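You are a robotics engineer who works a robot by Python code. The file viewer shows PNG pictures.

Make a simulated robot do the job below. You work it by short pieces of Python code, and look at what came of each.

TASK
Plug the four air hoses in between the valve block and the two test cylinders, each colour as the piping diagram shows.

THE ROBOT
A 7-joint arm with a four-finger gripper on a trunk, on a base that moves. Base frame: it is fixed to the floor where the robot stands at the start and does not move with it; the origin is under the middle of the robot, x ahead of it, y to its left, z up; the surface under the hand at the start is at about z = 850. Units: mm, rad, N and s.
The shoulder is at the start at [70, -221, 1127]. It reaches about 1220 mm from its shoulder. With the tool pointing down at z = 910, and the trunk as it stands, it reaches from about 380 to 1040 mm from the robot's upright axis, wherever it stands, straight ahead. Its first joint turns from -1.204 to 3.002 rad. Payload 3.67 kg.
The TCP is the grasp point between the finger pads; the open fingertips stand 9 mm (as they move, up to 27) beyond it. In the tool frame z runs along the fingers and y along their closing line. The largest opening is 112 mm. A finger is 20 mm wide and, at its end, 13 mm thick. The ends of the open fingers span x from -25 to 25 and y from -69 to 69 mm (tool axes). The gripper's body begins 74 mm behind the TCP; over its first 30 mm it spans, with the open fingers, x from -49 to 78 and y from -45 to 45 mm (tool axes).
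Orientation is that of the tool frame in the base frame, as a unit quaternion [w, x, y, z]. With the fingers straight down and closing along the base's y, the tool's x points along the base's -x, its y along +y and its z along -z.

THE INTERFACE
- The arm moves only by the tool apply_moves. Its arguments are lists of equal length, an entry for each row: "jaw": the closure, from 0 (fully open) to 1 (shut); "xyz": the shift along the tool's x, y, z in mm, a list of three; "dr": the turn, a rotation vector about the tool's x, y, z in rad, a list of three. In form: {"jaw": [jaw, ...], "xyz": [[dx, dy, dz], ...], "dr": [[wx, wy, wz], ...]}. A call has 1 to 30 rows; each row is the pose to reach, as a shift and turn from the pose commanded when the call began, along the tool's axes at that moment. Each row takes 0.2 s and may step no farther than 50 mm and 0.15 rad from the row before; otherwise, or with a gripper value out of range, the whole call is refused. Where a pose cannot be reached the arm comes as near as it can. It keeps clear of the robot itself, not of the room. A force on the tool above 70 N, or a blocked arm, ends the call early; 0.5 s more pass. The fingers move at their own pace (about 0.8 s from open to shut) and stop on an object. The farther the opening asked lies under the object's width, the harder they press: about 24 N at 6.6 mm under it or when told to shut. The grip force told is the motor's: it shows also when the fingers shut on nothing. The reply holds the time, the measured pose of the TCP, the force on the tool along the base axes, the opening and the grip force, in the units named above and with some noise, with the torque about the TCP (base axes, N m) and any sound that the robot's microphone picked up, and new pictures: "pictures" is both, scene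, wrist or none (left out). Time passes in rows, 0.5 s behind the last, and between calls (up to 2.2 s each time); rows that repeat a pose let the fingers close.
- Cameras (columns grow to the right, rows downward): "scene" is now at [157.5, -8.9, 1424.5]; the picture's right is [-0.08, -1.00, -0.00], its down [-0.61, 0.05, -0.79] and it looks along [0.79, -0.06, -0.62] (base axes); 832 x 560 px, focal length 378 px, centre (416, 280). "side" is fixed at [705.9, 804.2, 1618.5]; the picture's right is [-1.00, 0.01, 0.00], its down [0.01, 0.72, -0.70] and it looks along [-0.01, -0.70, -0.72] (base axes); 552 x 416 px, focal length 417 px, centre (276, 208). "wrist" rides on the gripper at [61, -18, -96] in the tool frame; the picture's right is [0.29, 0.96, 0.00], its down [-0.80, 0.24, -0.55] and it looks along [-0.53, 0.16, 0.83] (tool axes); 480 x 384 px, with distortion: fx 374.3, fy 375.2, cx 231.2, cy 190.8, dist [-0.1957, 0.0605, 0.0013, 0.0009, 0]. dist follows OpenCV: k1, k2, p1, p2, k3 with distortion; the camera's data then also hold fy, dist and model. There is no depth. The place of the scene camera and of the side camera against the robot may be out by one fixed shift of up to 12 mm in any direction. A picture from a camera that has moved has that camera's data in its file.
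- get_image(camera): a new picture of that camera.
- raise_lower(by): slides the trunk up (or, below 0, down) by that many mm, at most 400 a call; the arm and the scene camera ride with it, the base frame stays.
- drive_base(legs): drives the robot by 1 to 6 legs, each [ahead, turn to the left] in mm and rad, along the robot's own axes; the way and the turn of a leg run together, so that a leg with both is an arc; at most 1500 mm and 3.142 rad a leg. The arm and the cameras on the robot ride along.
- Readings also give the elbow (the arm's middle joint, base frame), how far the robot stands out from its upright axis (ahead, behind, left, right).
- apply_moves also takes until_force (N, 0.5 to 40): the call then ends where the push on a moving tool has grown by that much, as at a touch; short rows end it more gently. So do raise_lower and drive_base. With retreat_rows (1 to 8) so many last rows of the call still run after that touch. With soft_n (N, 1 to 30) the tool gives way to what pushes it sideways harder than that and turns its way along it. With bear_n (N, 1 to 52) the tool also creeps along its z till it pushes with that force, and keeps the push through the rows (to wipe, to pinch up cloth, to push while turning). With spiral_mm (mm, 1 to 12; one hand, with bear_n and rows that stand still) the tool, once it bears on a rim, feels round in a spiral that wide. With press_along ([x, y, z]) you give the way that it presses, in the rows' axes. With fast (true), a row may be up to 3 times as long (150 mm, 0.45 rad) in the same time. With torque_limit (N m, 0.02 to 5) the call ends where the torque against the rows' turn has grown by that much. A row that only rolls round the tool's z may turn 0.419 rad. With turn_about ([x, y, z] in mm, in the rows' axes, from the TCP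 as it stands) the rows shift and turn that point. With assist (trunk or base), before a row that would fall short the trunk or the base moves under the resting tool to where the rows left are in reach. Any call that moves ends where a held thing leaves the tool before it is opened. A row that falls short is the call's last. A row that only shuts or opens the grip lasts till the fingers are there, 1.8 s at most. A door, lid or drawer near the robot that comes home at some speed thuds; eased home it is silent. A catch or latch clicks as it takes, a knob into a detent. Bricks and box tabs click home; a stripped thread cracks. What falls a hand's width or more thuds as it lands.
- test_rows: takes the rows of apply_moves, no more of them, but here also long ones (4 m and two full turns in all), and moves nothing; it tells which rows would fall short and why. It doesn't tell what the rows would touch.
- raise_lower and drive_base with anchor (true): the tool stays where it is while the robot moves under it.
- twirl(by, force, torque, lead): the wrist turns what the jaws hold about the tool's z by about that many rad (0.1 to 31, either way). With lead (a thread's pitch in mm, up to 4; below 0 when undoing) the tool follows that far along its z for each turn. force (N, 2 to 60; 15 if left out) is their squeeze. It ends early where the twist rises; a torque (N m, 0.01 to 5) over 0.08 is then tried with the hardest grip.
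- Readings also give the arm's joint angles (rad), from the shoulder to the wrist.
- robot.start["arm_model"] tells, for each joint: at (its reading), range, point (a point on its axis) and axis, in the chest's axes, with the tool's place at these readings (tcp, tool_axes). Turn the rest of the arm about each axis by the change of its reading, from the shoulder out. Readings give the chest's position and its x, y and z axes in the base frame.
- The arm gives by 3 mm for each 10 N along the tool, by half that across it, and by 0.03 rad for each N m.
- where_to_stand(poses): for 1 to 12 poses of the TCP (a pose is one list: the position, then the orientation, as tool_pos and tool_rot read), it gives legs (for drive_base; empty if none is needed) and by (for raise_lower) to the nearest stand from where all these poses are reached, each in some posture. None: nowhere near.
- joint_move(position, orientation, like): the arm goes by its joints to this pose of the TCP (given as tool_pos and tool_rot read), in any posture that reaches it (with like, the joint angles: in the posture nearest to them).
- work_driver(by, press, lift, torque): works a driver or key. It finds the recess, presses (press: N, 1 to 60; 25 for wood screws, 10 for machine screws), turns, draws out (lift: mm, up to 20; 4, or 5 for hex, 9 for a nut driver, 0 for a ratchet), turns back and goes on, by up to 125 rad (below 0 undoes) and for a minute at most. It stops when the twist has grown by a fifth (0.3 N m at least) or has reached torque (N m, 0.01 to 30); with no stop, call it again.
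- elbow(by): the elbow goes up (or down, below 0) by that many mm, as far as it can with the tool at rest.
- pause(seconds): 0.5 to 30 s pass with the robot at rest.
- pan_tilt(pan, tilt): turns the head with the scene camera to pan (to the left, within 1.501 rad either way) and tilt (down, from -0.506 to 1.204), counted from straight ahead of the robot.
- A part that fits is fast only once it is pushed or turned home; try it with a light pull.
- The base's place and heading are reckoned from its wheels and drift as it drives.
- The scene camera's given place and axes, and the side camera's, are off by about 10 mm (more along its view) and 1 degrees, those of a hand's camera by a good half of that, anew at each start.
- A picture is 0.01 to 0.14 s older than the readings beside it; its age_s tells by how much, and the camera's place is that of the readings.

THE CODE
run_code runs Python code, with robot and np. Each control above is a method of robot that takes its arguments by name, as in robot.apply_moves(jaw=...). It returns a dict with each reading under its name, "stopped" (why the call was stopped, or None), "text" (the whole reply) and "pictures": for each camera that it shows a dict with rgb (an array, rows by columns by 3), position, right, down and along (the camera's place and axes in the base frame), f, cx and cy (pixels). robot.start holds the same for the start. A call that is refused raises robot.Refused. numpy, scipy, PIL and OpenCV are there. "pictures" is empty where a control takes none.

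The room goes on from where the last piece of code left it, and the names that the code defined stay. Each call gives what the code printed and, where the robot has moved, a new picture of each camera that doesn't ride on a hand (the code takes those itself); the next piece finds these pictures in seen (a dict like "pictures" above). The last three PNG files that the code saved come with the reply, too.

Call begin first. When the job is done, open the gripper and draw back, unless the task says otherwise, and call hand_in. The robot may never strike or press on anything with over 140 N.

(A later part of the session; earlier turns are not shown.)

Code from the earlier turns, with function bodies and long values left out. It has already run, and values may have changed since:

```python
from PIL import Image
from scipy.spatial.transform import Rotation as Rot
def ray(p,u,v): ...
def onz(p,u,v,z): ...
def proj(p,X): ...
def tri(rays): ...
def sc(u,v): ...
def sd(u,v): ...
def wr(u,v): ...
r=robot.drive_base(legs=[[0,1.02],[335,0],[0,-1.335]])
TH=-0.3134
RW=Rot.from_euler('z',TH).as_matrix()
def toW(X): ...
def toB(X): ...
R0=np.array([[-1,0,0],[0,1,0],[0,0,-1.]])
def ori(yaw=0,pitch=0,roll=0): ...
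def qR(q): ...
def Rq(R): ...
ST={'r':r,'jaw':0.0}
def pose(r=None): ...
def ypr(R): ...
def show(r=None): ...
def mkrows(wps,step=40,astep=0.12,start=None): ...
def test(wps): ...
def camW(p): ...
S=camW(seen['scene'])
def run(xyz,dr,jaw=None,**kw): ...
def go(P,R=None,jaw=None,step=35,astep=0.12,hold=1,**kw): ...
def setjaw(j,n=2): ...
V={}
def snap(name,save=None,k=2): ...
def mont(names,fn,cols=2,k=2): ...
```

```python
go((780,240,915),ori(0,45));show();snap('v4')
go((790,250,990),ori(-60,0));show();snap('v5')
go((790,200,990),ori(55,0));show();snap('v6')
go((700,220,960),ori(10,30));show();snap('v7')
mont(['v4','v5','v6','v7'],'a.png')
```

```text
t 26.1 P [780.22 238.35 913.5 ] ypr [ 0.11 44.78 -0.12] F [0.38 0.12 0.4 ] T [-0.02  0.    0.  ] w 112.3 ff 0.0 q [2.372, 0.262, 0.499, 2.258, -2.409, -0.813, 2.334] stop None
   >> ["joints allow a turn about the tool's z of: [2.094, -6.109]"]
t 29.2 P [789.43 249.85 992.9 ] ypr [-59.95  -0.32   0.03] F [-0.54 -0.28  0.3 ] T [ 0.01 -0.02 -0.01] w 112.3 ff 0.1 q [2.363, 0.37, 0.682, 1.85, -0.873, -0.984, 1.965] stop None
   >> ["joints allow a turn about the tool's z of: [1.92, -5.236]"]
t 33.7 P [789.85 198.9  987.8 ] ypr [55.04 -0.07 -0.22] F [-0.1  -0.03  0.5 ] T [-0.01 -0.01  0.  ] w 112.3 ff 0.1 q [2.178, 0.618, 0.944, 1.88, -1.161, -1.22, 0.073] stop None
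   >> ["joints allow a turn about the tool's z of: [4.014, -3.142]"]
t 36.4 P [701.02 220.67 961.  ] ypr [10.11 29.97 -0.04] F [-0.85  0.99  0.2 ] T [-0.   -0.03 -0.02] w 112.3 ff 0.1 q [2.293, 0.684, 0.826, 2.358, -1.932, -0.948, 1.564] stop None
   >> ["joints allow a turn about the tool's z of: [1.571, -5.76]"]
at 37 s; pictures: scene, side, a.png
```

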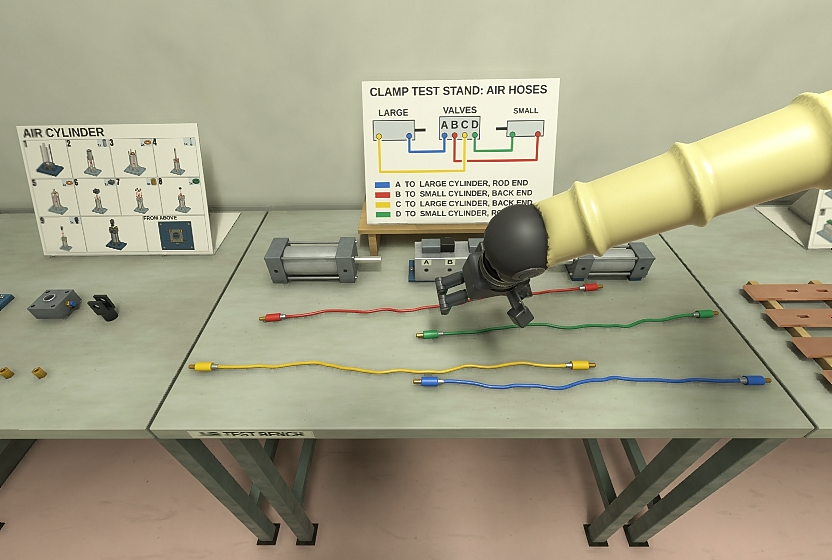

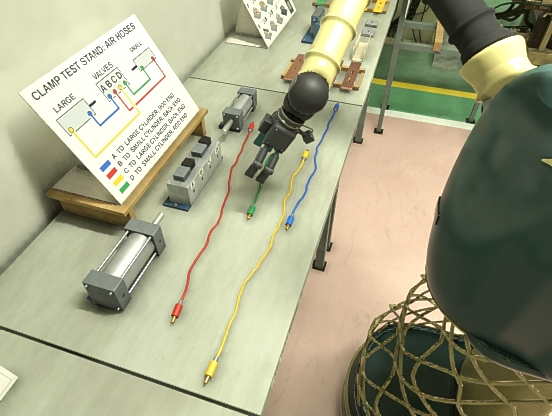

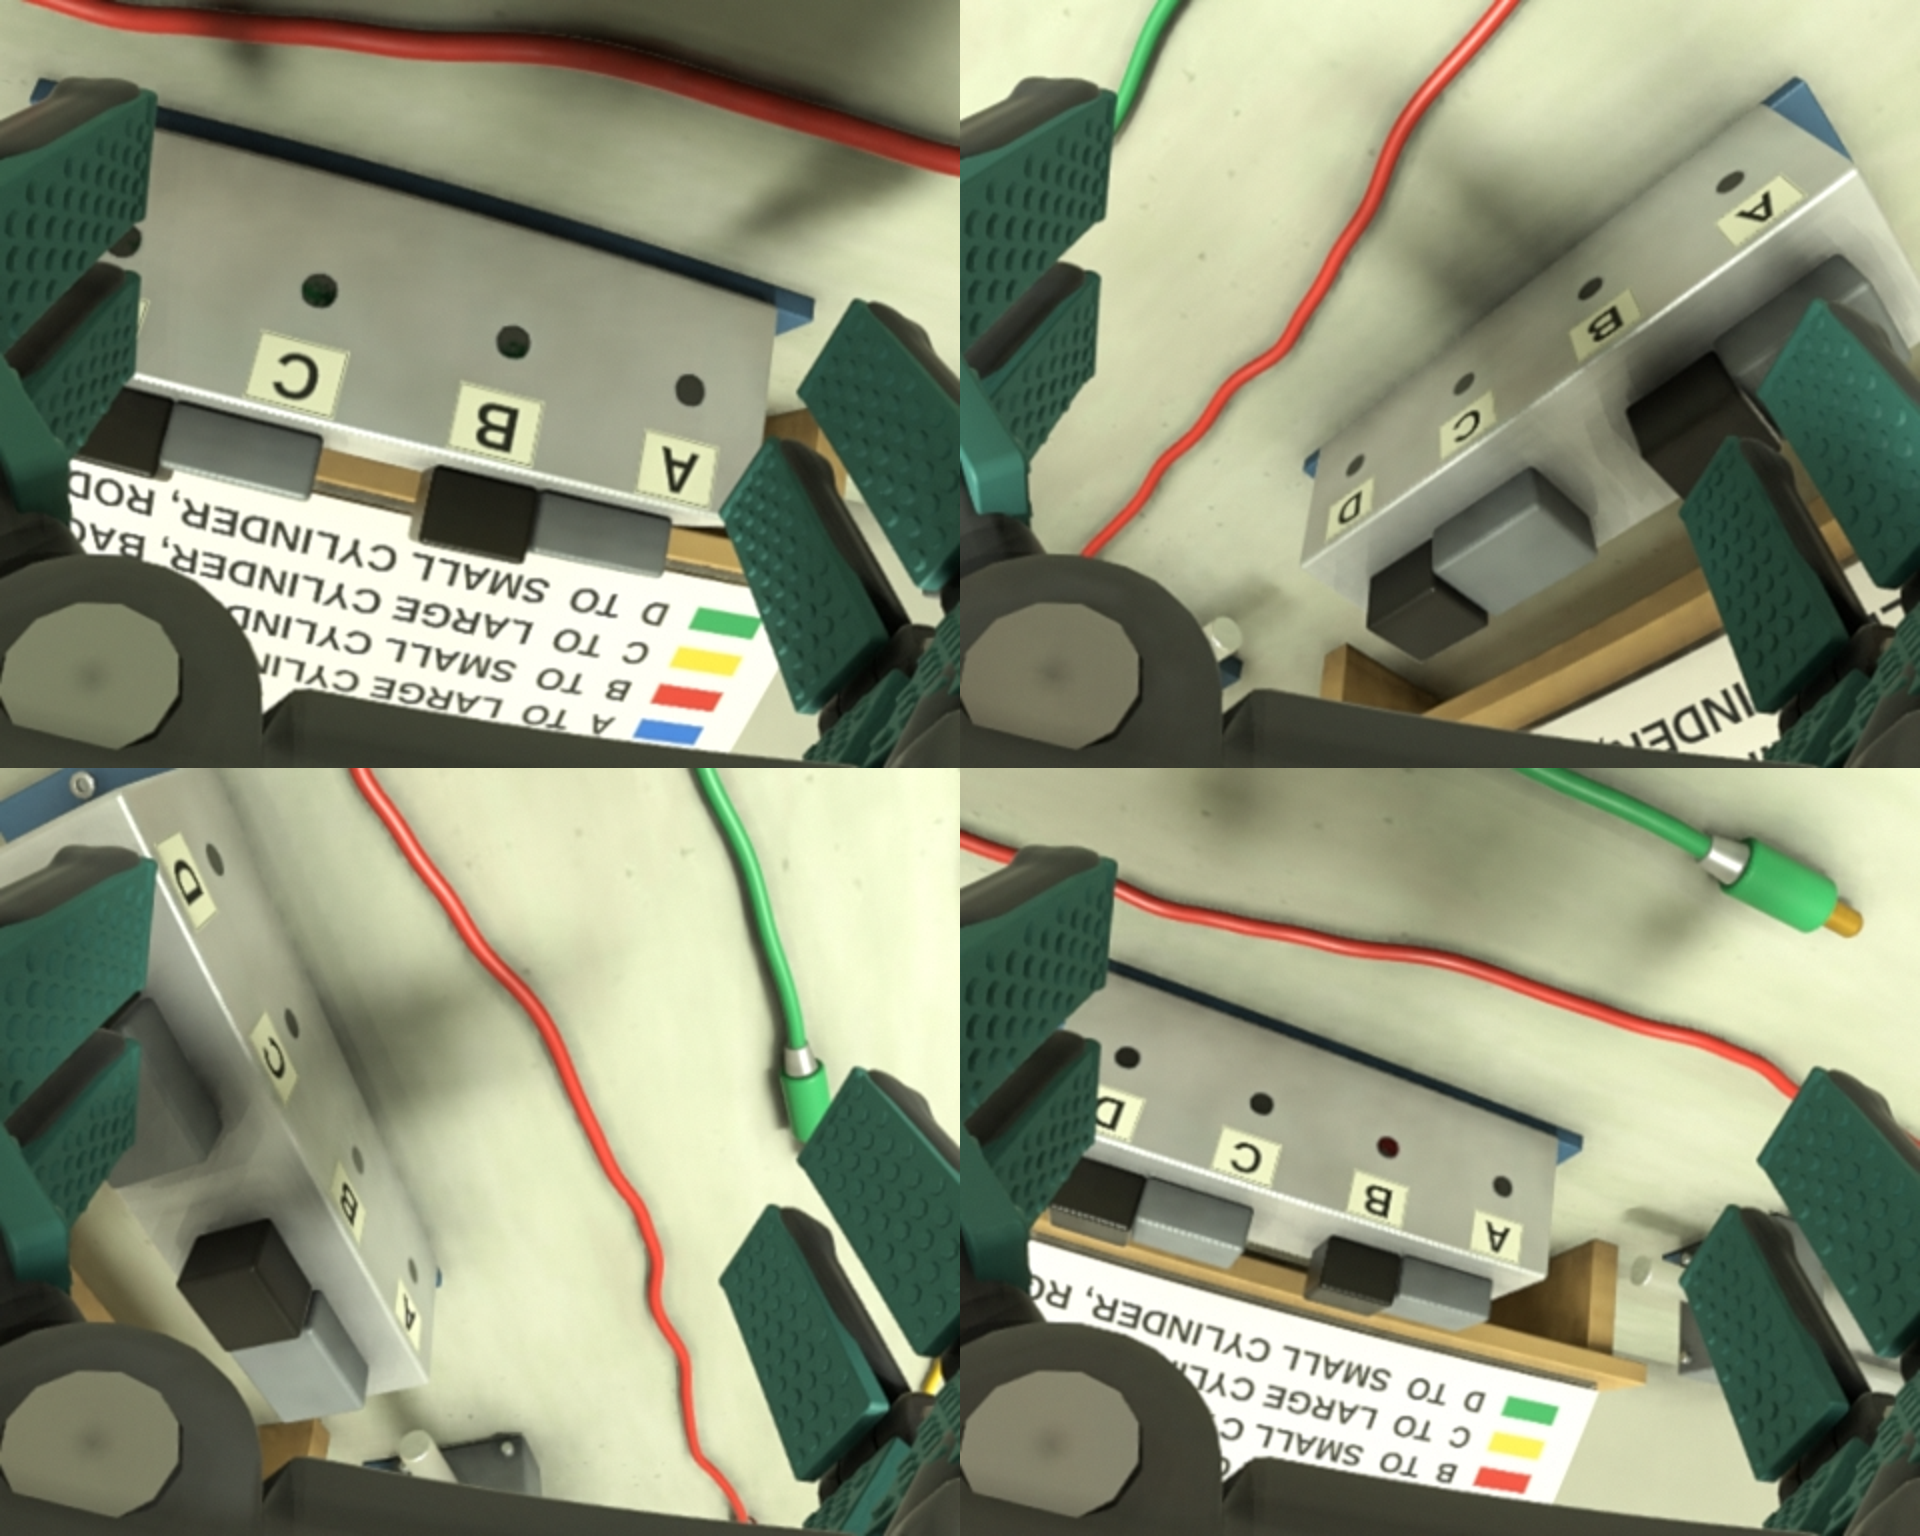

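```python
from scipy.optimize import least_squares
from scipy import ndimage as ndi
def cen(p,u,v,rad=13):
    g=p['rgb'].astype(float)[...,:].mean(2)
    ui,vi=int(round(u)),int(round(v));a=g[max(0,vi-rad):vi+rad+1,max(0,ui-rad):ui+rad+1]
    y0,x0=max(0,vi-rad),max(0,ui-rad)
    lo=g[vi-1:vi+2,ui-1:ui+2].mean();bg=np.median(a[a>lo+0.4*(np.percentile(a,75)-lo)])
    lab,n=ndi.label(a<(lo+bg)/2);m=lab==lab[vi-y0,ui-x0]
    m=ndi.binary_fill_holes(m)
    w=np.clip((bg-a)/(bg-lo),0,1)*ndi.binary_dilation(m);w[ndi.binary_erosion(m)]=1
    yy,xx=np.indices(a.shape)
    return np.array([(w*xx).sum()/w.sum()+x0,(w*yy).sum()/w.sum()+y0]),w.sum()
raw={'v0':dict(A=(581,446),B=(446,412),C=(302,377),D=(157,341)),'v1':dict(A=(1627,446),B=(1450,402),C=(1258,354)),
'v2':dict(A=(594,1330),B=(500,1269),C=(382,1192),D=(236,1094)),'v3':dict(A=(1552,1188),B=(1388,1221),C=(1250,1248),D=(1136,1270)),
'v4':dict(A=(690,390),B=(513,342),C=(319,290)),'v5':dict(A=(1730,182),B=(1590,288),C=(1464,383),D=(1355,464)),
'v6':dict(A=(412,1270),B=(357,1159),C=(292,1023),D=(214,859)),'v7':dict(A=(1502,1186),B=(1388,1147),C=(1261,1103),D=(1127,1057))}
OBS=[]
for n,d in raw.items():
    for k,(u,v) in d.items():
        u0,v0=(u%960)/2-.25,(v%768)/2-.25
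        c,ar=cen(V[n],u0,v0)
        if np.linalg.norm(c-[u0,v0])>1: print('dev',n,k,c-[u0,v0]);c=np.array([u0,v0])
        OBS.append((n,k,c))
def corr(p,c):
    # c: shift in tool frame (3), rotvec in camera frame(3)
    q=dict(p);C=np.stack([p['right'],p['down'],p['along']],1)@Rot.from_rotvec(c[3:6]).as_matrix()
    q['right'],q['down'],q['along']=C.T;q['position']=p['position']+p['R']@c[:3];return q
def BA():
    keys=sorted({k for _,k,_ in OBS})
    X0=[tri([ray(V[n],*c) for n,kk,c in OBS if kk==k])[0] for k in keys]
    def f(x):
        c=x[:6];X=dict(zip(keys,x[6:].reshape(-1,3)))
        return np.concatenate([proj(corr(V[n],c),X[k])[0]-uv for n,k,uv in OBS]+[c[:3]/8*.5,c[3:]/0.015*.5])
    x0=np.r_[np.zeros(6),np.ravel(X0)];o=least_squares(f,x0,x_scale=np.r_[1,1,1,.005,.005,.005,np.ones(len(x0)-6)])
    e=o.fun[:-6].reshape(-1,2);print('rms0',f(x0)[:-6].std(),'rms',e.std(),'cal',o.x[:3],np.degrees(o.x[3:6]))
    sd_=np.sqrt(np.diag(np.linalg.inv(o.jac.T@o.jac)))*e.std();print('sd',sd_[:3],np.degrees(sd_[3:6]))
    for n in dict.fromkeys(n for n,_,_ in OBS): print(n,np.mean([ee for ee,ob in zip(e,OBS) if ob[0]==n],0),end='; ')
    print()
    return o.x[:6],dict(zip(keys,o.x[6:].reshape(-1,3)))
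CAL,PORT=BA();print(PORT)
for n,p in V.items(): print(n,p['R'].T@(p['position']-p['P']),p['R'].T@p['along']*100)
```

```text
rms0 2.537867621702818 rms 0.9296760343957867 cal [-4.72  2.24 -2.08] [ 0.27 -1.14 -0.42]
sd [0.85 0.89 1.25] [0.2  0.21 0.24]
v0 [ 0.06 -1.33]; v1 [ 0.6  -0.95]; v2 [0.76 1.57]; v3 [ 1.4  -0.21]; v4 [-1.01  0.23]; v5 [-0.63  1.  ]; v6 [-0.88  0.22]; v7 [-0.41 -0.74]; 
{'A': array([849.34, 306.47, 890.76]), 'B': array([848.96, 256.91, 891.3 ]), 'C': array([848.74, 207.49, 891.65]), 'D': array([848.28, 157.59, 892.16])}
v0 [ 60.79 -19.47 -96.08] [-53.04  16.25  83.19]
v1 [ 59.75 -19.2  -95.97] [-53.09  15.86  83.26]
v2 [ 60.43 -17.55 -96.49] [-53.03  15.76  83.3 ]
v3 [ 59.88 -20.72 -96.34] [-53.04  15.9   83.28]
v4 [ 59.9  -18.45 -95.34] [-53.18  15.72  83.22]
v5 [ 60.05 -18.17 -94.74] [-52.79  15.93  83.42]
v6 [ 60.76 -18.25 -96.66] [-52.86  16.16  83.33]
v7 [ 60.36 -17.68 -97.  ] [-53.17  15.65  83.23]
at 37 s; pictures: none, as the robot has not moved
```

```python
for i in range(5):
    r=robot.pause(seconds=0.5);ST['r']=r;P,R=pose()
    p=camW(robot.get_image(camera='wrist')['pictures']['wrist'])
    print(P,ypr(R),r['tool_rot'],p['position'],p['along']*100,r['chest position'],r['robot x, y, heading'],cen(p,(1388-960)/2,(1147-768)/2)[0])
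Cm=np.mean([p['R'].T@(p['position']-p['P']) for p in V.values()],0)
Rm=Rot.from_matrix([p['R'].T@np.stack([p['right'],p['down'],p['along']],1) for p in V.values()]).mean().as_matrix()
Vsave=V;V={}
for n,p in Vsave.items():
    q=dict(p);q['position']=p['P']+p['R']@Cm;q['right'],q['down'],q['along']=(p['R']@Rm).T;V[n]=q
print(BA());V=Vsave
print(Cm,Rm)
```

```text
[700.95 220.86 961.  ] [10.22 29.97 -0.07] [0.258, 0.065, 0.964, -0.018] [ 604.93  185.64 1015.  ] [ 83.48  30.91 -45.56] [179.2, 283.5, 1129.4] [177.1, 284.0, -0.309] [213.54 189.15]
[700.95 220.86 961.  ] [10.22 29.97 -0.07] [0.258, 0.065, 0.964, -0.018] [ 604.93  185.64 1015.  ] [ 83.48  30.91 -45.56] [179.3, 283.5, 1129.4] [177.1, 284.0, -0.309] [213.55 189.16]
[700.95 220.86 961.  ] [10.22 29.97 -0.07] [0.258, 0.065, 0.964, -0.018] [ 604.93  185.64 1015.  ] [ 83.47  30.91 -45.56] [179.3, 283.5, 1129.4] [177.1, 284.0, -0.309] [213.53 189.19]
[700.95 220.86 961.  ] [10.22 29.97 -0.07] [0.258, 0.065, 0.964, -0.018] [ 604.93  185.64 1015.  ] [ 83.48  30.91 -45.56] [179.3, 283.5, 1129.4] [177.1, 284.0, -0.309] [213.54 189.18]
[700.95 220.86 961.  ] [10.22 29.97 -0.07] [0.258, 0.065, 0.964, -0.018] [ 604.93  185.64 1015.  ] [ 83.48  30.91 -45.56] [179.3, 283.5, 1129.4] [177.1, 284.0, -0.309] [213.53 189.18]
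rms0 2.17233526378254 rms 0.6063824015923318 cal [-2.23 -0.49 -3.84] [ 0.02 -0.63 -0.24]
sd [0.58 0.61 0.83] [0.13 0.14 0.16]
v0 [ 0.19 -0.8 ]; v1 [-0.25  0.11]; v2 [0.82 0.7 ]; v3 [ 0.35 -0.81]; v4 [-0.7  -0.15]; v5 [0.31 0.7 ]; v6 [-0.23  0.49]; v7 [-0.7  -0.26]; 
(array([-2.23, -0.49, -3.84,  0.  , -0.01, -0.  ]), {'A': array([850.63, 308.36, 889.07]), 'B': array([850.44, 257.42, 889.33]), 'C': array([850.2 , 206.7 , 889.55]), 'D': array([849.9 , 155.9 , 889.96])})
[ 60.24 -18.69 -96.08] [[ 0.29 -0.8  -0.53]
 [ 0.96  0.24  0.16]
 [ 0.   -0.55  0.83]]
at 39 s; pictures: scene, side
```

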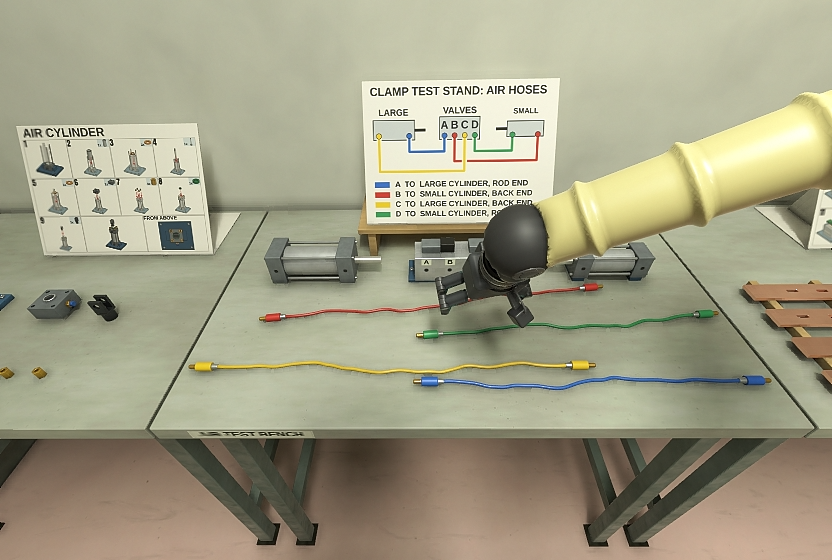

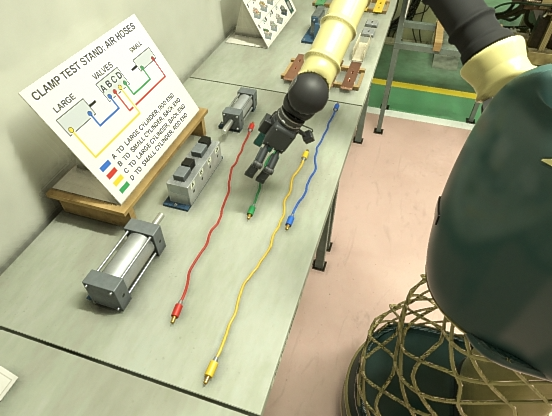

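```python
def fixcam(p):
    p['position']=p['P']+p['R']@Cm;p['right'],p['down'],p['along']=(p['R']@Rm).T;return p
for p in V.values(): fixcam(p)
def snap(name,save=None,k=2):
    r=robot.pause(seconds=0.5);ST['r']=r
    p=camW(robot.get_image(camera='wrist')['pictures']['wrist'])
    p['P'],p['R']=pose();V[name]=fixcam(p)
    if save: Image.fromarray(p['rgb']).resize((480*k,384*k),Image.BICUBIC).save(save)
    return p
CAL,PORT=BA()
print(toW(ST['r']['elbow']))
go((720,220,1000),ori(0,0))
r=robot.elbow(by=150);ST['r']=r;show();print(toW(r['elbow']))
go((740,-95,960),ori(0,15));show();snap('s0')
go((790,-60,940),ori(-35,10));show();snap('s1')
go((790,-150,940),ori(30,10));show();snap('s2')
go((800,-165,940),ori(0,10));show();snap('s3')
mont(['s0','s1','s2','s3'],'a.png')
```

```text
rms0 2.17233526378254 rms 0.6063824015923318 cal [-2.23 -0.49 -3.84] [ 0.02 -0.63 -0.24]
sd [0.58 0.61 0.83] [0.13 0.14 0.16]
v0 [ 0.19 -0.8 ]; v1 [-0.25  0.11]; v2 [0.82 0.7 ]; v3 [ 0.35 -0.81]; v4 [-0.7  -0.15]; v5 [0.31 0.7 ]; v6 [-0.23  0.49]; v7 [-0.7  -0.26]; 
[ 483.22 -203.65 1386.6 ]
t 42.7 P [ 719.23  220.9  1000.  ] ypr [-0.23  0.08  0.24] F [ 0.73  0.66 -0.3 ] T [ 0.02  0.01 -0.02] w 112.3 ff 0.0 q [2.585, 0.267, 0.456, 2.04, -0.656, -0.784, 0.782] stop None
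[ 449.01  -16.68 1540.  ]
t 45.3 P [740.61 -97.74 959.5 ] ypr [-0.06 14.82 -0.33] F [-0.38  0.19  0.  ] T [-0.04 -0.01 -0.03] w 112.3 ff 0.1 q [2.747, 0.621, -0.038, 2.082, -1.044, -0.536, 0.532] stop None
   >> ["joints allow a turn about the tool's z of: [4.363, -3.665]"]
t 48.3 P [789.07 -57.54 941.6 ] ypr [-34.93  10.06   0.39] F [ 0.25 -0.13 -0.1 ] T [-0.03  0.01 -0.03] w 112.3 ff 0.0 q [2.587, 0.382, -0.002, 1.955, -0.775, -0.559, 1.031] stop None
   >> ["joints allow a turn about the tool's z of: [3.316, -4.363]"]
t 51.3 P [ 789.77 -151.81  940.2 ] ypr [30.05  9.58  0.02] F [ 1.71  0.24 -0.1 ] T [-0.03  0.    0.01] w 112.3 ff 0.1 q [2.601, 0.871, 0.168, 1.841, -1.012, -0.843, -0.175] stop None
   >> ["joints allow a turn about the tool's z of: [4.887, -2.967]"]
t 53.4 P [ 800.7  -164.77  940.1 ] ypr [-0.03 10.06  0.31] F [-0.15  1.11 -0.6 ] T [ 0.   -0.01  0.02] w 112.3 ff 0.1 q [2.608, 0.737, 0.052, 1.836, -0.955, -0.723, 0.325] stop None
   >> ["joints allow a turn about the tool's z of: [4.363, -3.491]"]
at 54 s; pictures: scene, side, a.png
```

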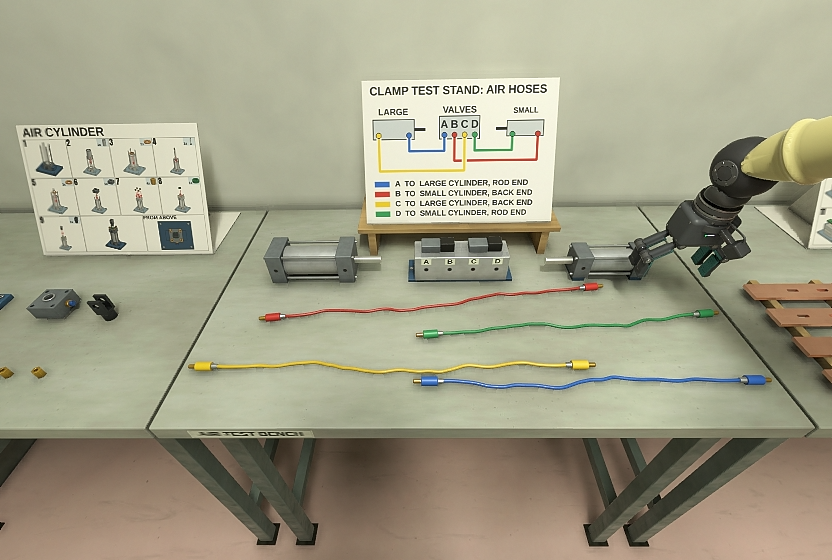

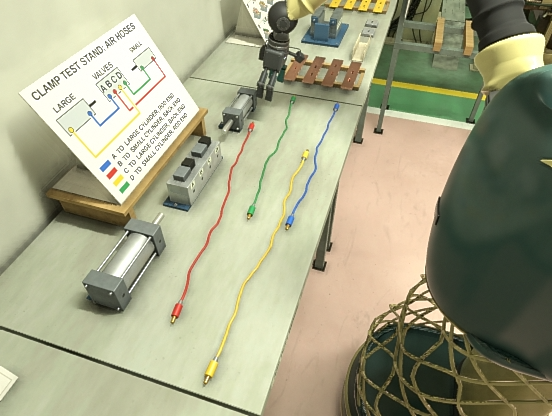

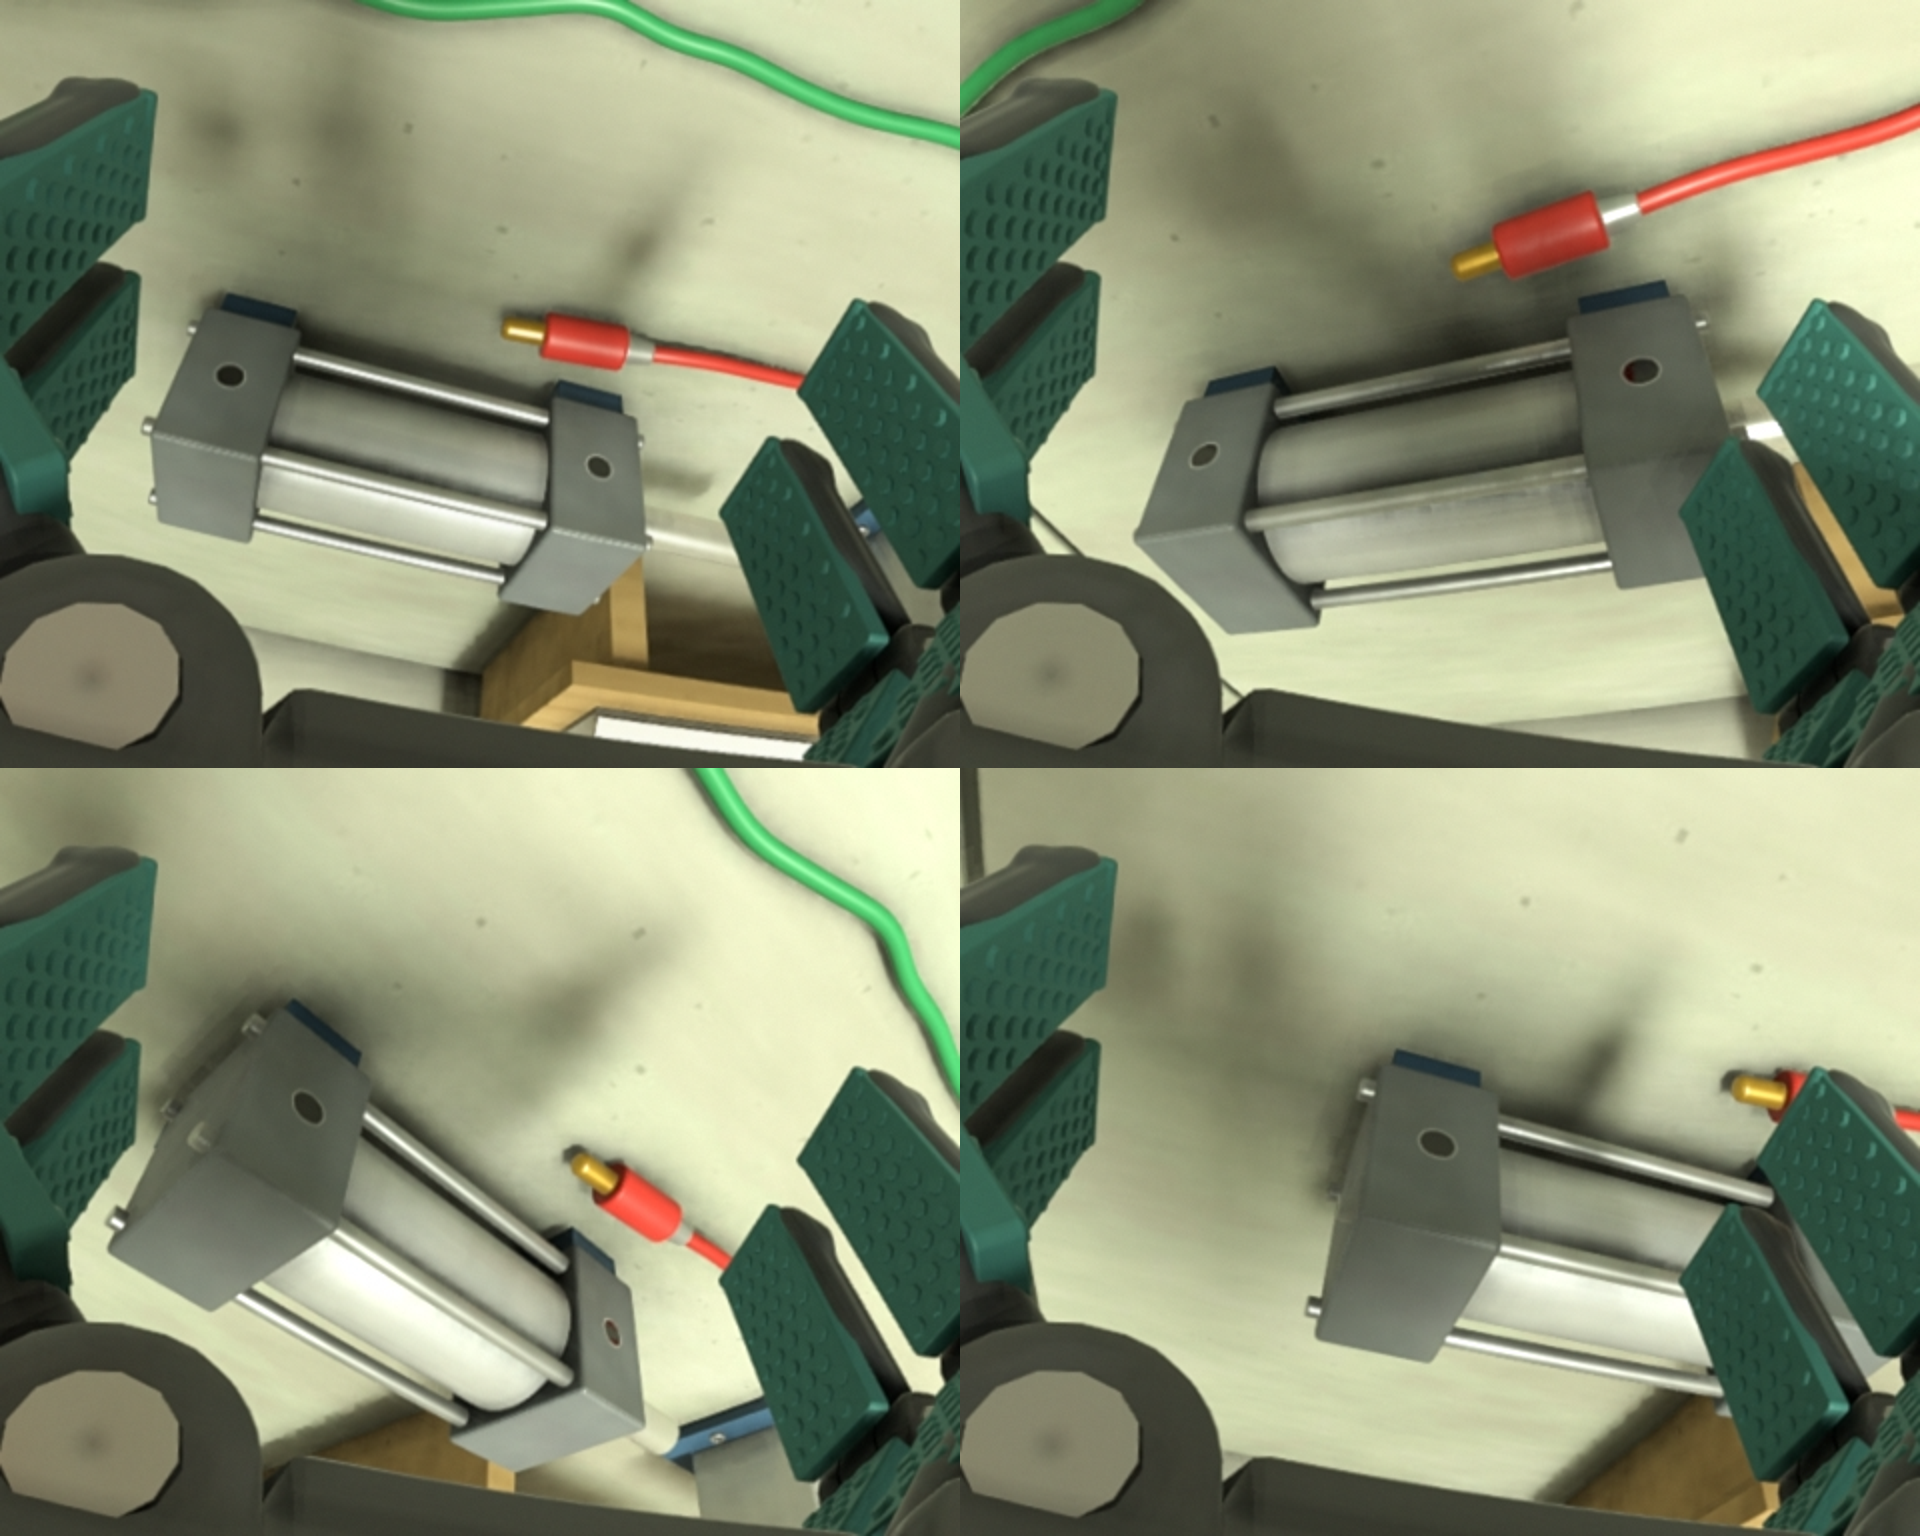

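```python
def addobs(raw,refine=True):
    for n,d in raw.items():
        for k,(u,v) in d.items():
            u0,v0=(u%960)/2-.25,(v%768)/2-.25
            c=np.array([u0,v0])
            if refine:
                c,ar=cen(V[n],u0,v0)
                if np.linalg.norm(c-[u0,v0])>1: print('dev',n,k,c-[u0,v0]);c=np.array([u0,v0])
            OBS.append((n,k,c))
addobs({'s0':dict(Sb=(230,375),Sr=(599,466)),'s1':dict(Sb=(1204,454),Sr=(1641,371)),'s2':dict(Sb=(308,1107),Sr=(612,1333)),'s3':dict(Sb=(1437,1143))})
CAL,PORT=BA();print(PORT)
def T(d):
    return tri([ray(corr(V[n],CAL),(u%960)/2-.25,(v%768)/2-.25) for n,(u,v) in d.items()])
print('tip',T({'s0':(501,329),'s1':(1452,269),'s2':(576,1158),'s3':(1733,1088)}))
print('sleeve mid',T({'s0':(585,341),'s1':(1551,235),'s2':(638,1203)}))
print('ferr end',T({'s0':(653,353),'s1':(1639,204),'s2':(690,1237)}))
print('speck',T({'s0':(408,128),'s1':(1214,121),'s2':(639,933),'s3':(1682,835)}))
print('speck',T({'s0':(296,182),'s2':(481,922),'s3':(1525,902)}))
go((740,-100,1010),ori(0,10))
go((740,555,1010),ori(0,10))
go((740,555,965),ori(0,15));show();snap('l0')
go((790,610,945),ori(-35,10));show();snap('l1')
go((790,505,945),ori(30,10));show();snap('l2')
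go((800,485,945),ori(0,10));show();snap('l3')
mont(['l0','l1','l2','l3'],'a.png')
```

```text
rms0 2.124557357305989 rms 0.7604477603466473 cal [-2.35 -1.42 -2.8 ] [-0.13 -0.42 -0.31]
sd [0.65 0.71 0.98] [0.15 0.17 0.17]
v0 [-0.02 -0.94]; v1 [-0.01  0.24]; v2 [0.92 0.83]; v3 [ 0.18 -0.73]; v4 [-0.35 -0.07]; v5 [0.53 0.74]; v6 [-0.3   0.28]; v7 [-0.97 -0.56]; s0 [1.74 1.74]; s1 [-0.8  -0.41]; s2 [-0.47 -0.22]; s3 [-1.12 -1.19]; 
{'A': array([850.4 , 308.08, 889.04]), 'B': array([850.33, 257.28, 889.28]), 'C': array([850.21, 206.74, 889.49]), 'D': array([850.08, 156.18, 889.81]), 'Sb': array([ 850.03, -153.42,  889.39]), 'Sr': array([850.31, -27.32, 888.89])}
tip (array([828.94, -71.45, 857.3 ]), [1.076386342665224, 0.6527325093755049, 0.8028284054672776, 0.9735205638488301])
sleeve mid (array([825.48, -42.68, 856.72]), [1.1691228981023174, 0.8779662326102103, 0.6182946461550551])
ferr end (array([820.55, -19.03, 858.9 ]), [1.7244993849944594, 1.3351449478806994, 0.9344172529377759])
speck (array([ 770.63, -118.56,  849.51]), [1.368094034728474, 0.9932090791715042, 0.18567605112419047, 0.8233524648859747])
speck (array([ 798.48, -148.16,  851.26]), [0.8185761956420052, 0.23526862122044503, 0.8738948358731118])
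t 62.2 P [737.67 554.22 962.4 ] ypr [-0.05 14.8  -0.1 ] F [-0.16  0.16 -0.8 ] T [-0.    0.04  0.  ] w 112.3 ff 0.0 q [2.358, -0.145, 0.852, 1.749, -1.007, -0.794, 1.456] stop None
   >> ["joints allow a turn about the tool's z of: [0.873, -4.538]"]
t 64.5 P [789.41 610.93 947.2 ] ypr [-34.85  10.16   0.18] F [-0.7  -0.44 -1.1 ] T [0.01 0.   0.  ] w 112.3 ff 0.1 q [2.243, -0.284, 0.815, 1.424, -0.787, -0.995, 1.822] stop None
   >> ["joints allow a turn about the tool's z of: [0.349, -5.061]"]
t 67.5 P [790.33 506.21 944.4 ] ypr [29.83 10.05  0.11] F [ 0.79 -0.16  0.1 ] T [-0.05 -0.02  0.  ] w 112.3 ff 0.0 q [2.162, 0.066, 0.934, 1.696, -1.098, -0.883, 0.815] stop None
   >> ["joints allow a turn about the tool's z of: [2.618, -3.84]"]
t 70.2 P [799.5  486.37 944.4 ] ypr [0.06 9.87 0.04] F [ 0.59 -0.86 -0.7 ] T [ 0.    0.02 -0.01] w 112.3 ff 0.1 q [2.238, 0.0, 0.831, 1.686, -1.016, -0.869, 1.283] stop None
   >> ["joints allow a turn about the tool's z of: [2.094, -4.363]"]
at 71 s; pictures: scene, side, a.png
```

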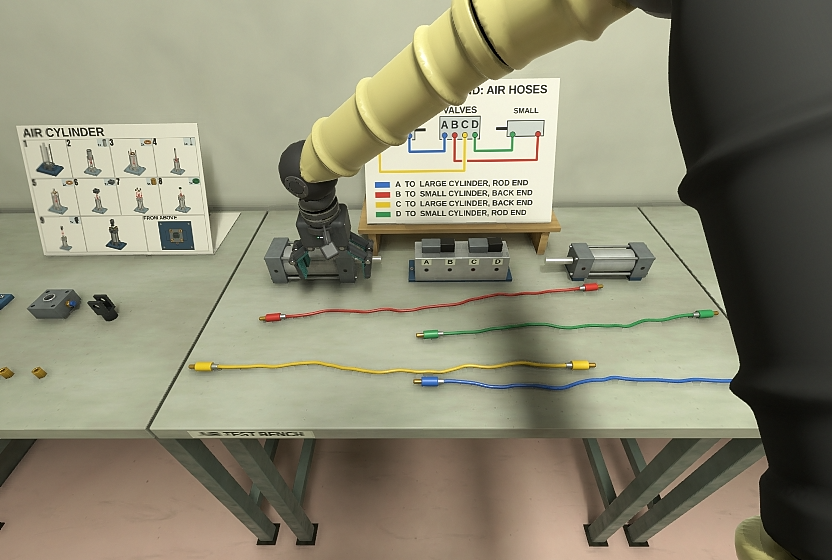

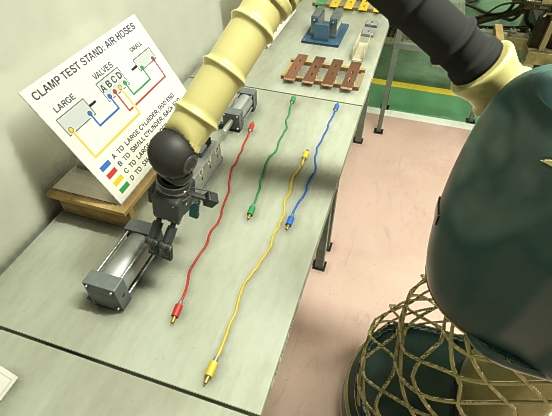

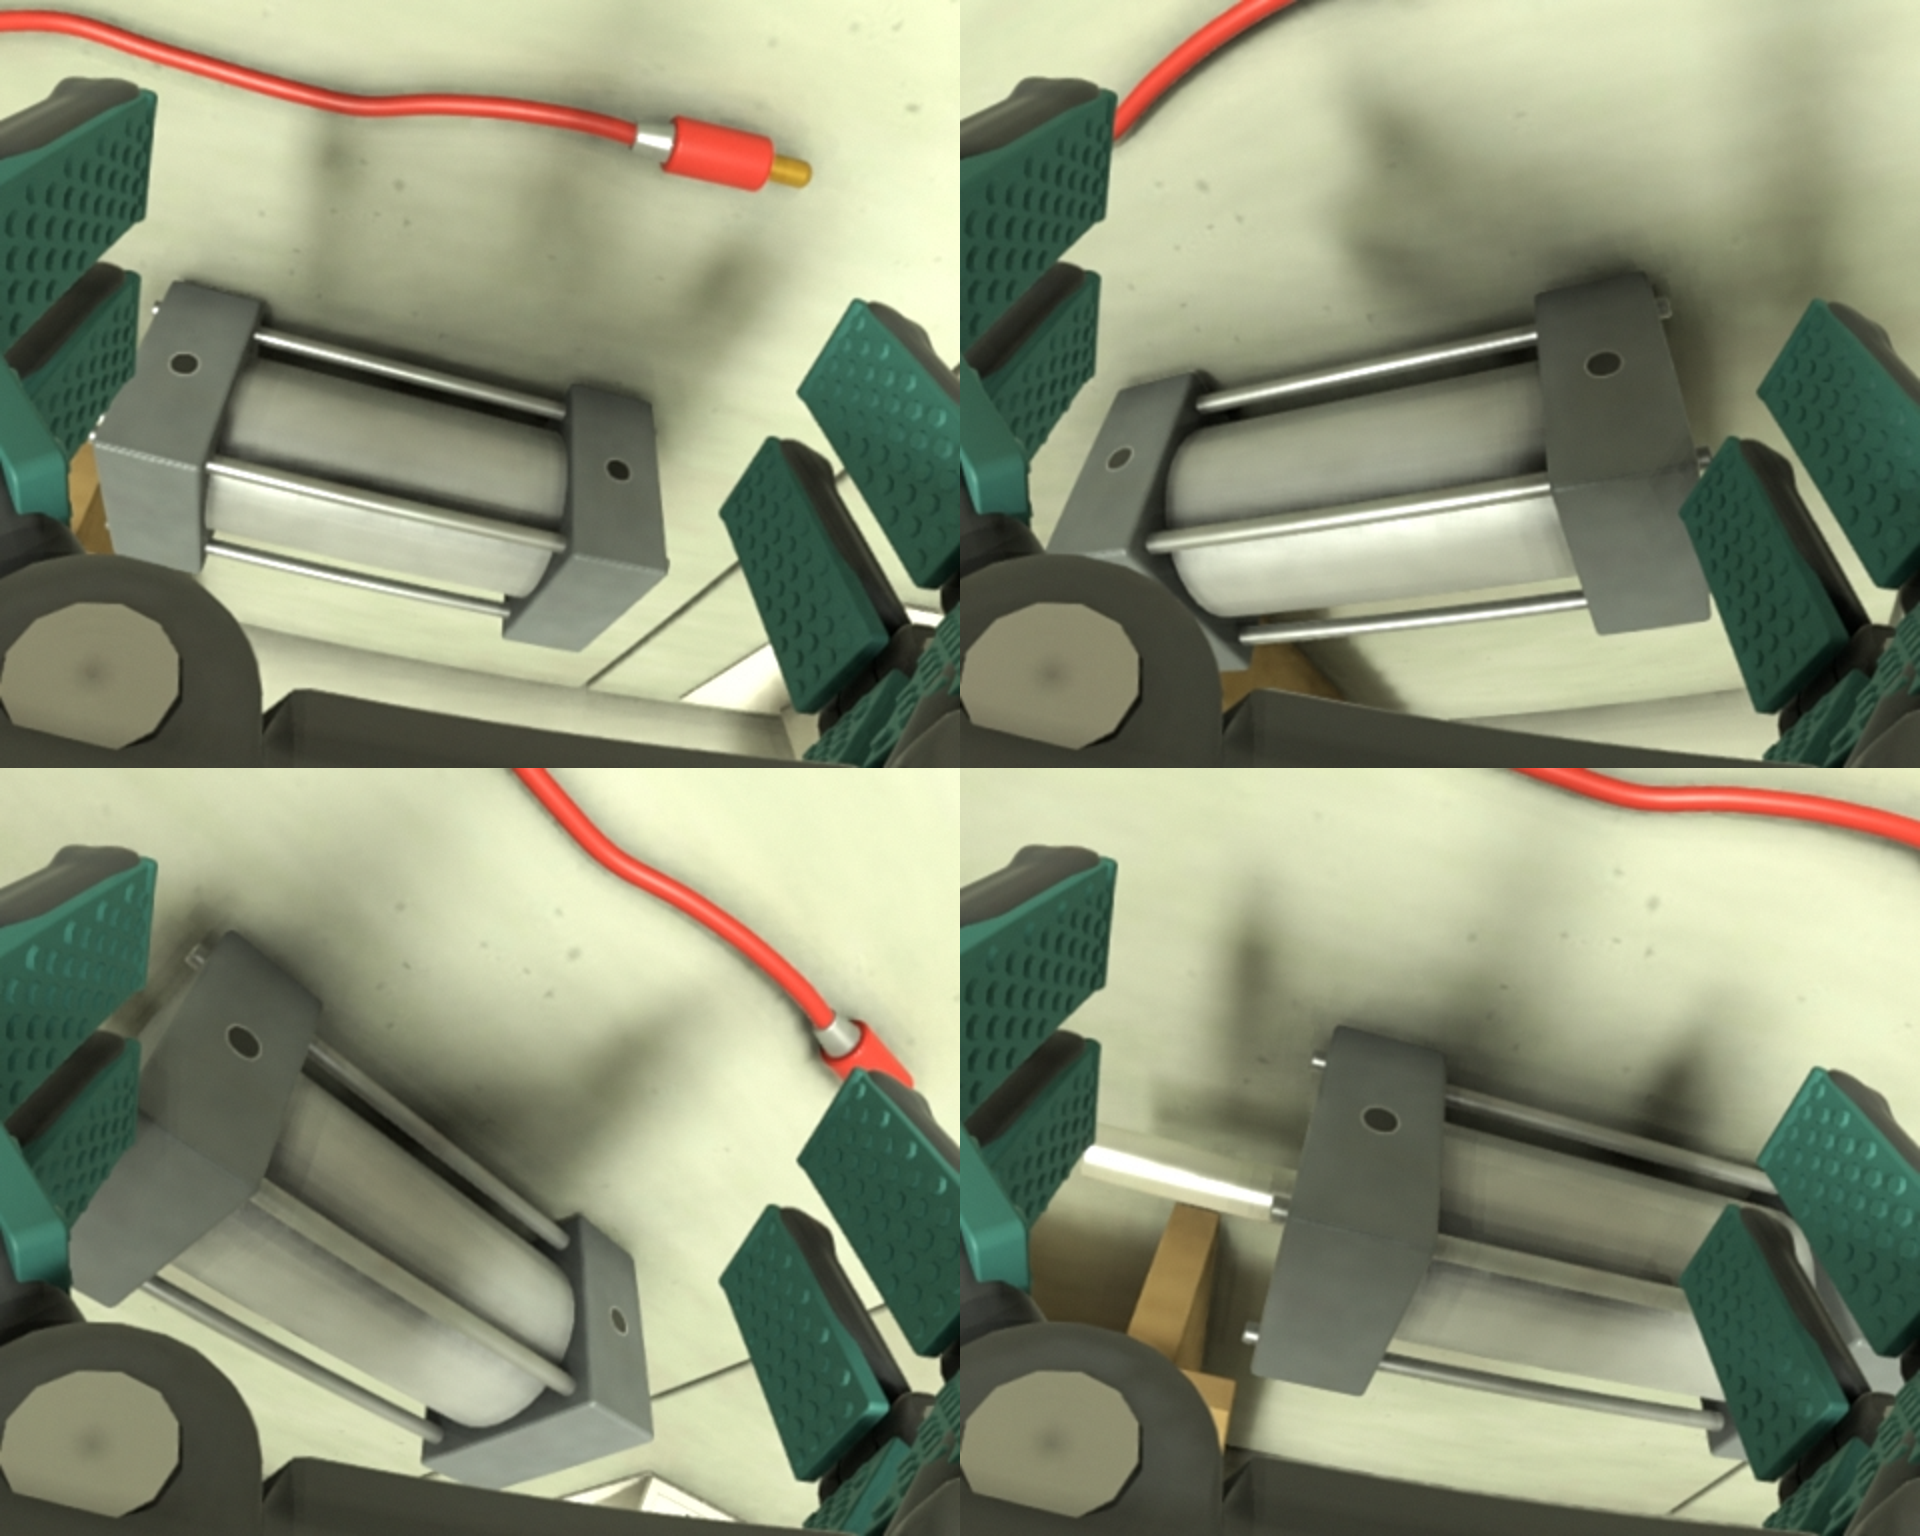

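```python
addobs({'l0':dict(Lr=(184,363),Lb=(618,469)),'l1':dict(Lr=(1119,458),Lb=(1603,364)),'l2':dict(Lr=(243,1041),Lb=(618,1319)),'l3':dict(Lr=(1380,1119))})
CAL,PORT=BA();print(PORT)
def Z(n,u,v,z=858.5): return onz(corr(V[n],CAL),(u%960)/2-.25,(v%768)/2-.25,z)
for uv in [(811,175),(769,168),(674,146),(637,137),(725,124),(712,184)]: print(Z('l0',*uv))
go((760,560,980),ori(0,0))
go((738,590,930),ori(88,0));show();snap('p0')
setjaw(0.6);show();snap('p1')
setjaw(0.83);show();snap('p2')
setjaw(1.0);show();snap('p3')
mont(['p0','p1','p2','p3'],'a.png')
```

```text
rms0 2.063294113857058 rms 0.7652930830140623 cal [-2.01 -1.72 -1.9 ] [-0.3  -0.4  -0.21]
sd [0.59 0.68 0.94] [0.14 0.16 0.15]
v0 [-0.08 -0.99]; v1 [0.01 0.4 ]; v2 [1.08 0.81]; v3 [ 0.2  -0.59]; v4 [-0.31 -0.08]; v5 [0.58 0.71]; v6 [-0.32  0.25]; v7 [-1.06 -0.79]; s0 [1.71 1.62]; s1 [-0.75 -0.22]; s2 [-0.41 -0.29]; s3 [-1.05 -1.26]; l0 [0.19 1.48]; l1 [-0.15 -0.96]; l2 [-0.05 -0.3 ]; l3 [-0.67  0.09]; 
{'A': array([850.43, 307.86, 888.91]), 'B': array([850.33, 257.13, 889.06]), 'C': array([850.15, 206.67, 889.19]), 'D': array([849.93, 156.18, 889.5 ]), 'Lb': array([849.38, 632.1 , 889.89]), 'Lr': array([849.18, 482.18, 889.99]), 'Sb': array([ 850.03, -153.53,  888.95]), 'Sr': array([850.35, -27.51, 888.68])}
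[738.58 643.69 858.5 ]
[741.16 631.28 858.5 ]
[744.68 603.24 858.5 ]
[745.74 592.61 858.5 ]
[733.61 613.02 858.5 ]
[751.82 618.85 858.5 ]
t 75.1 P [738.19 589.6  931.4 ] ypr [88.17 -0.16 -0.03] F [ 0.09 -0.29 -0.1 ] T [0.02 0.01 0.01] w 112.3 ff 0.0 q [1.986, -0.033, 1.147, 1.559, -1.115, -1.182, -0.127] stop None
   >> ["joints allow a turn about the tool's z of: [2.967, -2.967]"]
t 76.6 P [738.82 589.28 930.9 ] ypr [88.01 -0.16 -0.03] F [ 0.16  0.47 -0.4 ] T [-0.03 -0.01  0.01] w 44.4 ff 0.0 q [1.984, -0.031, 1.147, 1.559, -1.115, -1.18, -0.127] stop None
   >> ['mean force: [0.07, 0.18, -0.08]', "joints allow a turn about the tool's z of: [2.967, -2.967]"]
t 77.9 P [738.86 591.08 930.9 ] ypr [88.01 -0.16 -0.03] F [1.21 0.5  0.4 ] T [ 0.02 -0.03  0.  ] w 18.4 ff 0.0 q [1.986, -0.031, 1.145, 1.56, -1.115, -1.18, -0.126] stop None
   >> ['mean force: [-0.27, 0.23, -0.05]', "joints allow a turn about the tool's z of: [2.967, -2.967]"]
t 79.2 P [736.23 589.8  930.9 ] ypr [88.01 -0.16 -0.03] F [-0.79  0.48 -0.5 ] T [ 0.02  0.01 -0.01] w 0.0 ff 19.9 q [1.986, -0.031, 1.147, 1.56, -1.114, -1.18, -0.127] stop None
   >> ['mean force: [0.1, -0.01, 0.15]', "joints allow a turn about the tool's z of: [2.967, -2.967]"]
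at 80 s; pictures: scene, side, a.png
```

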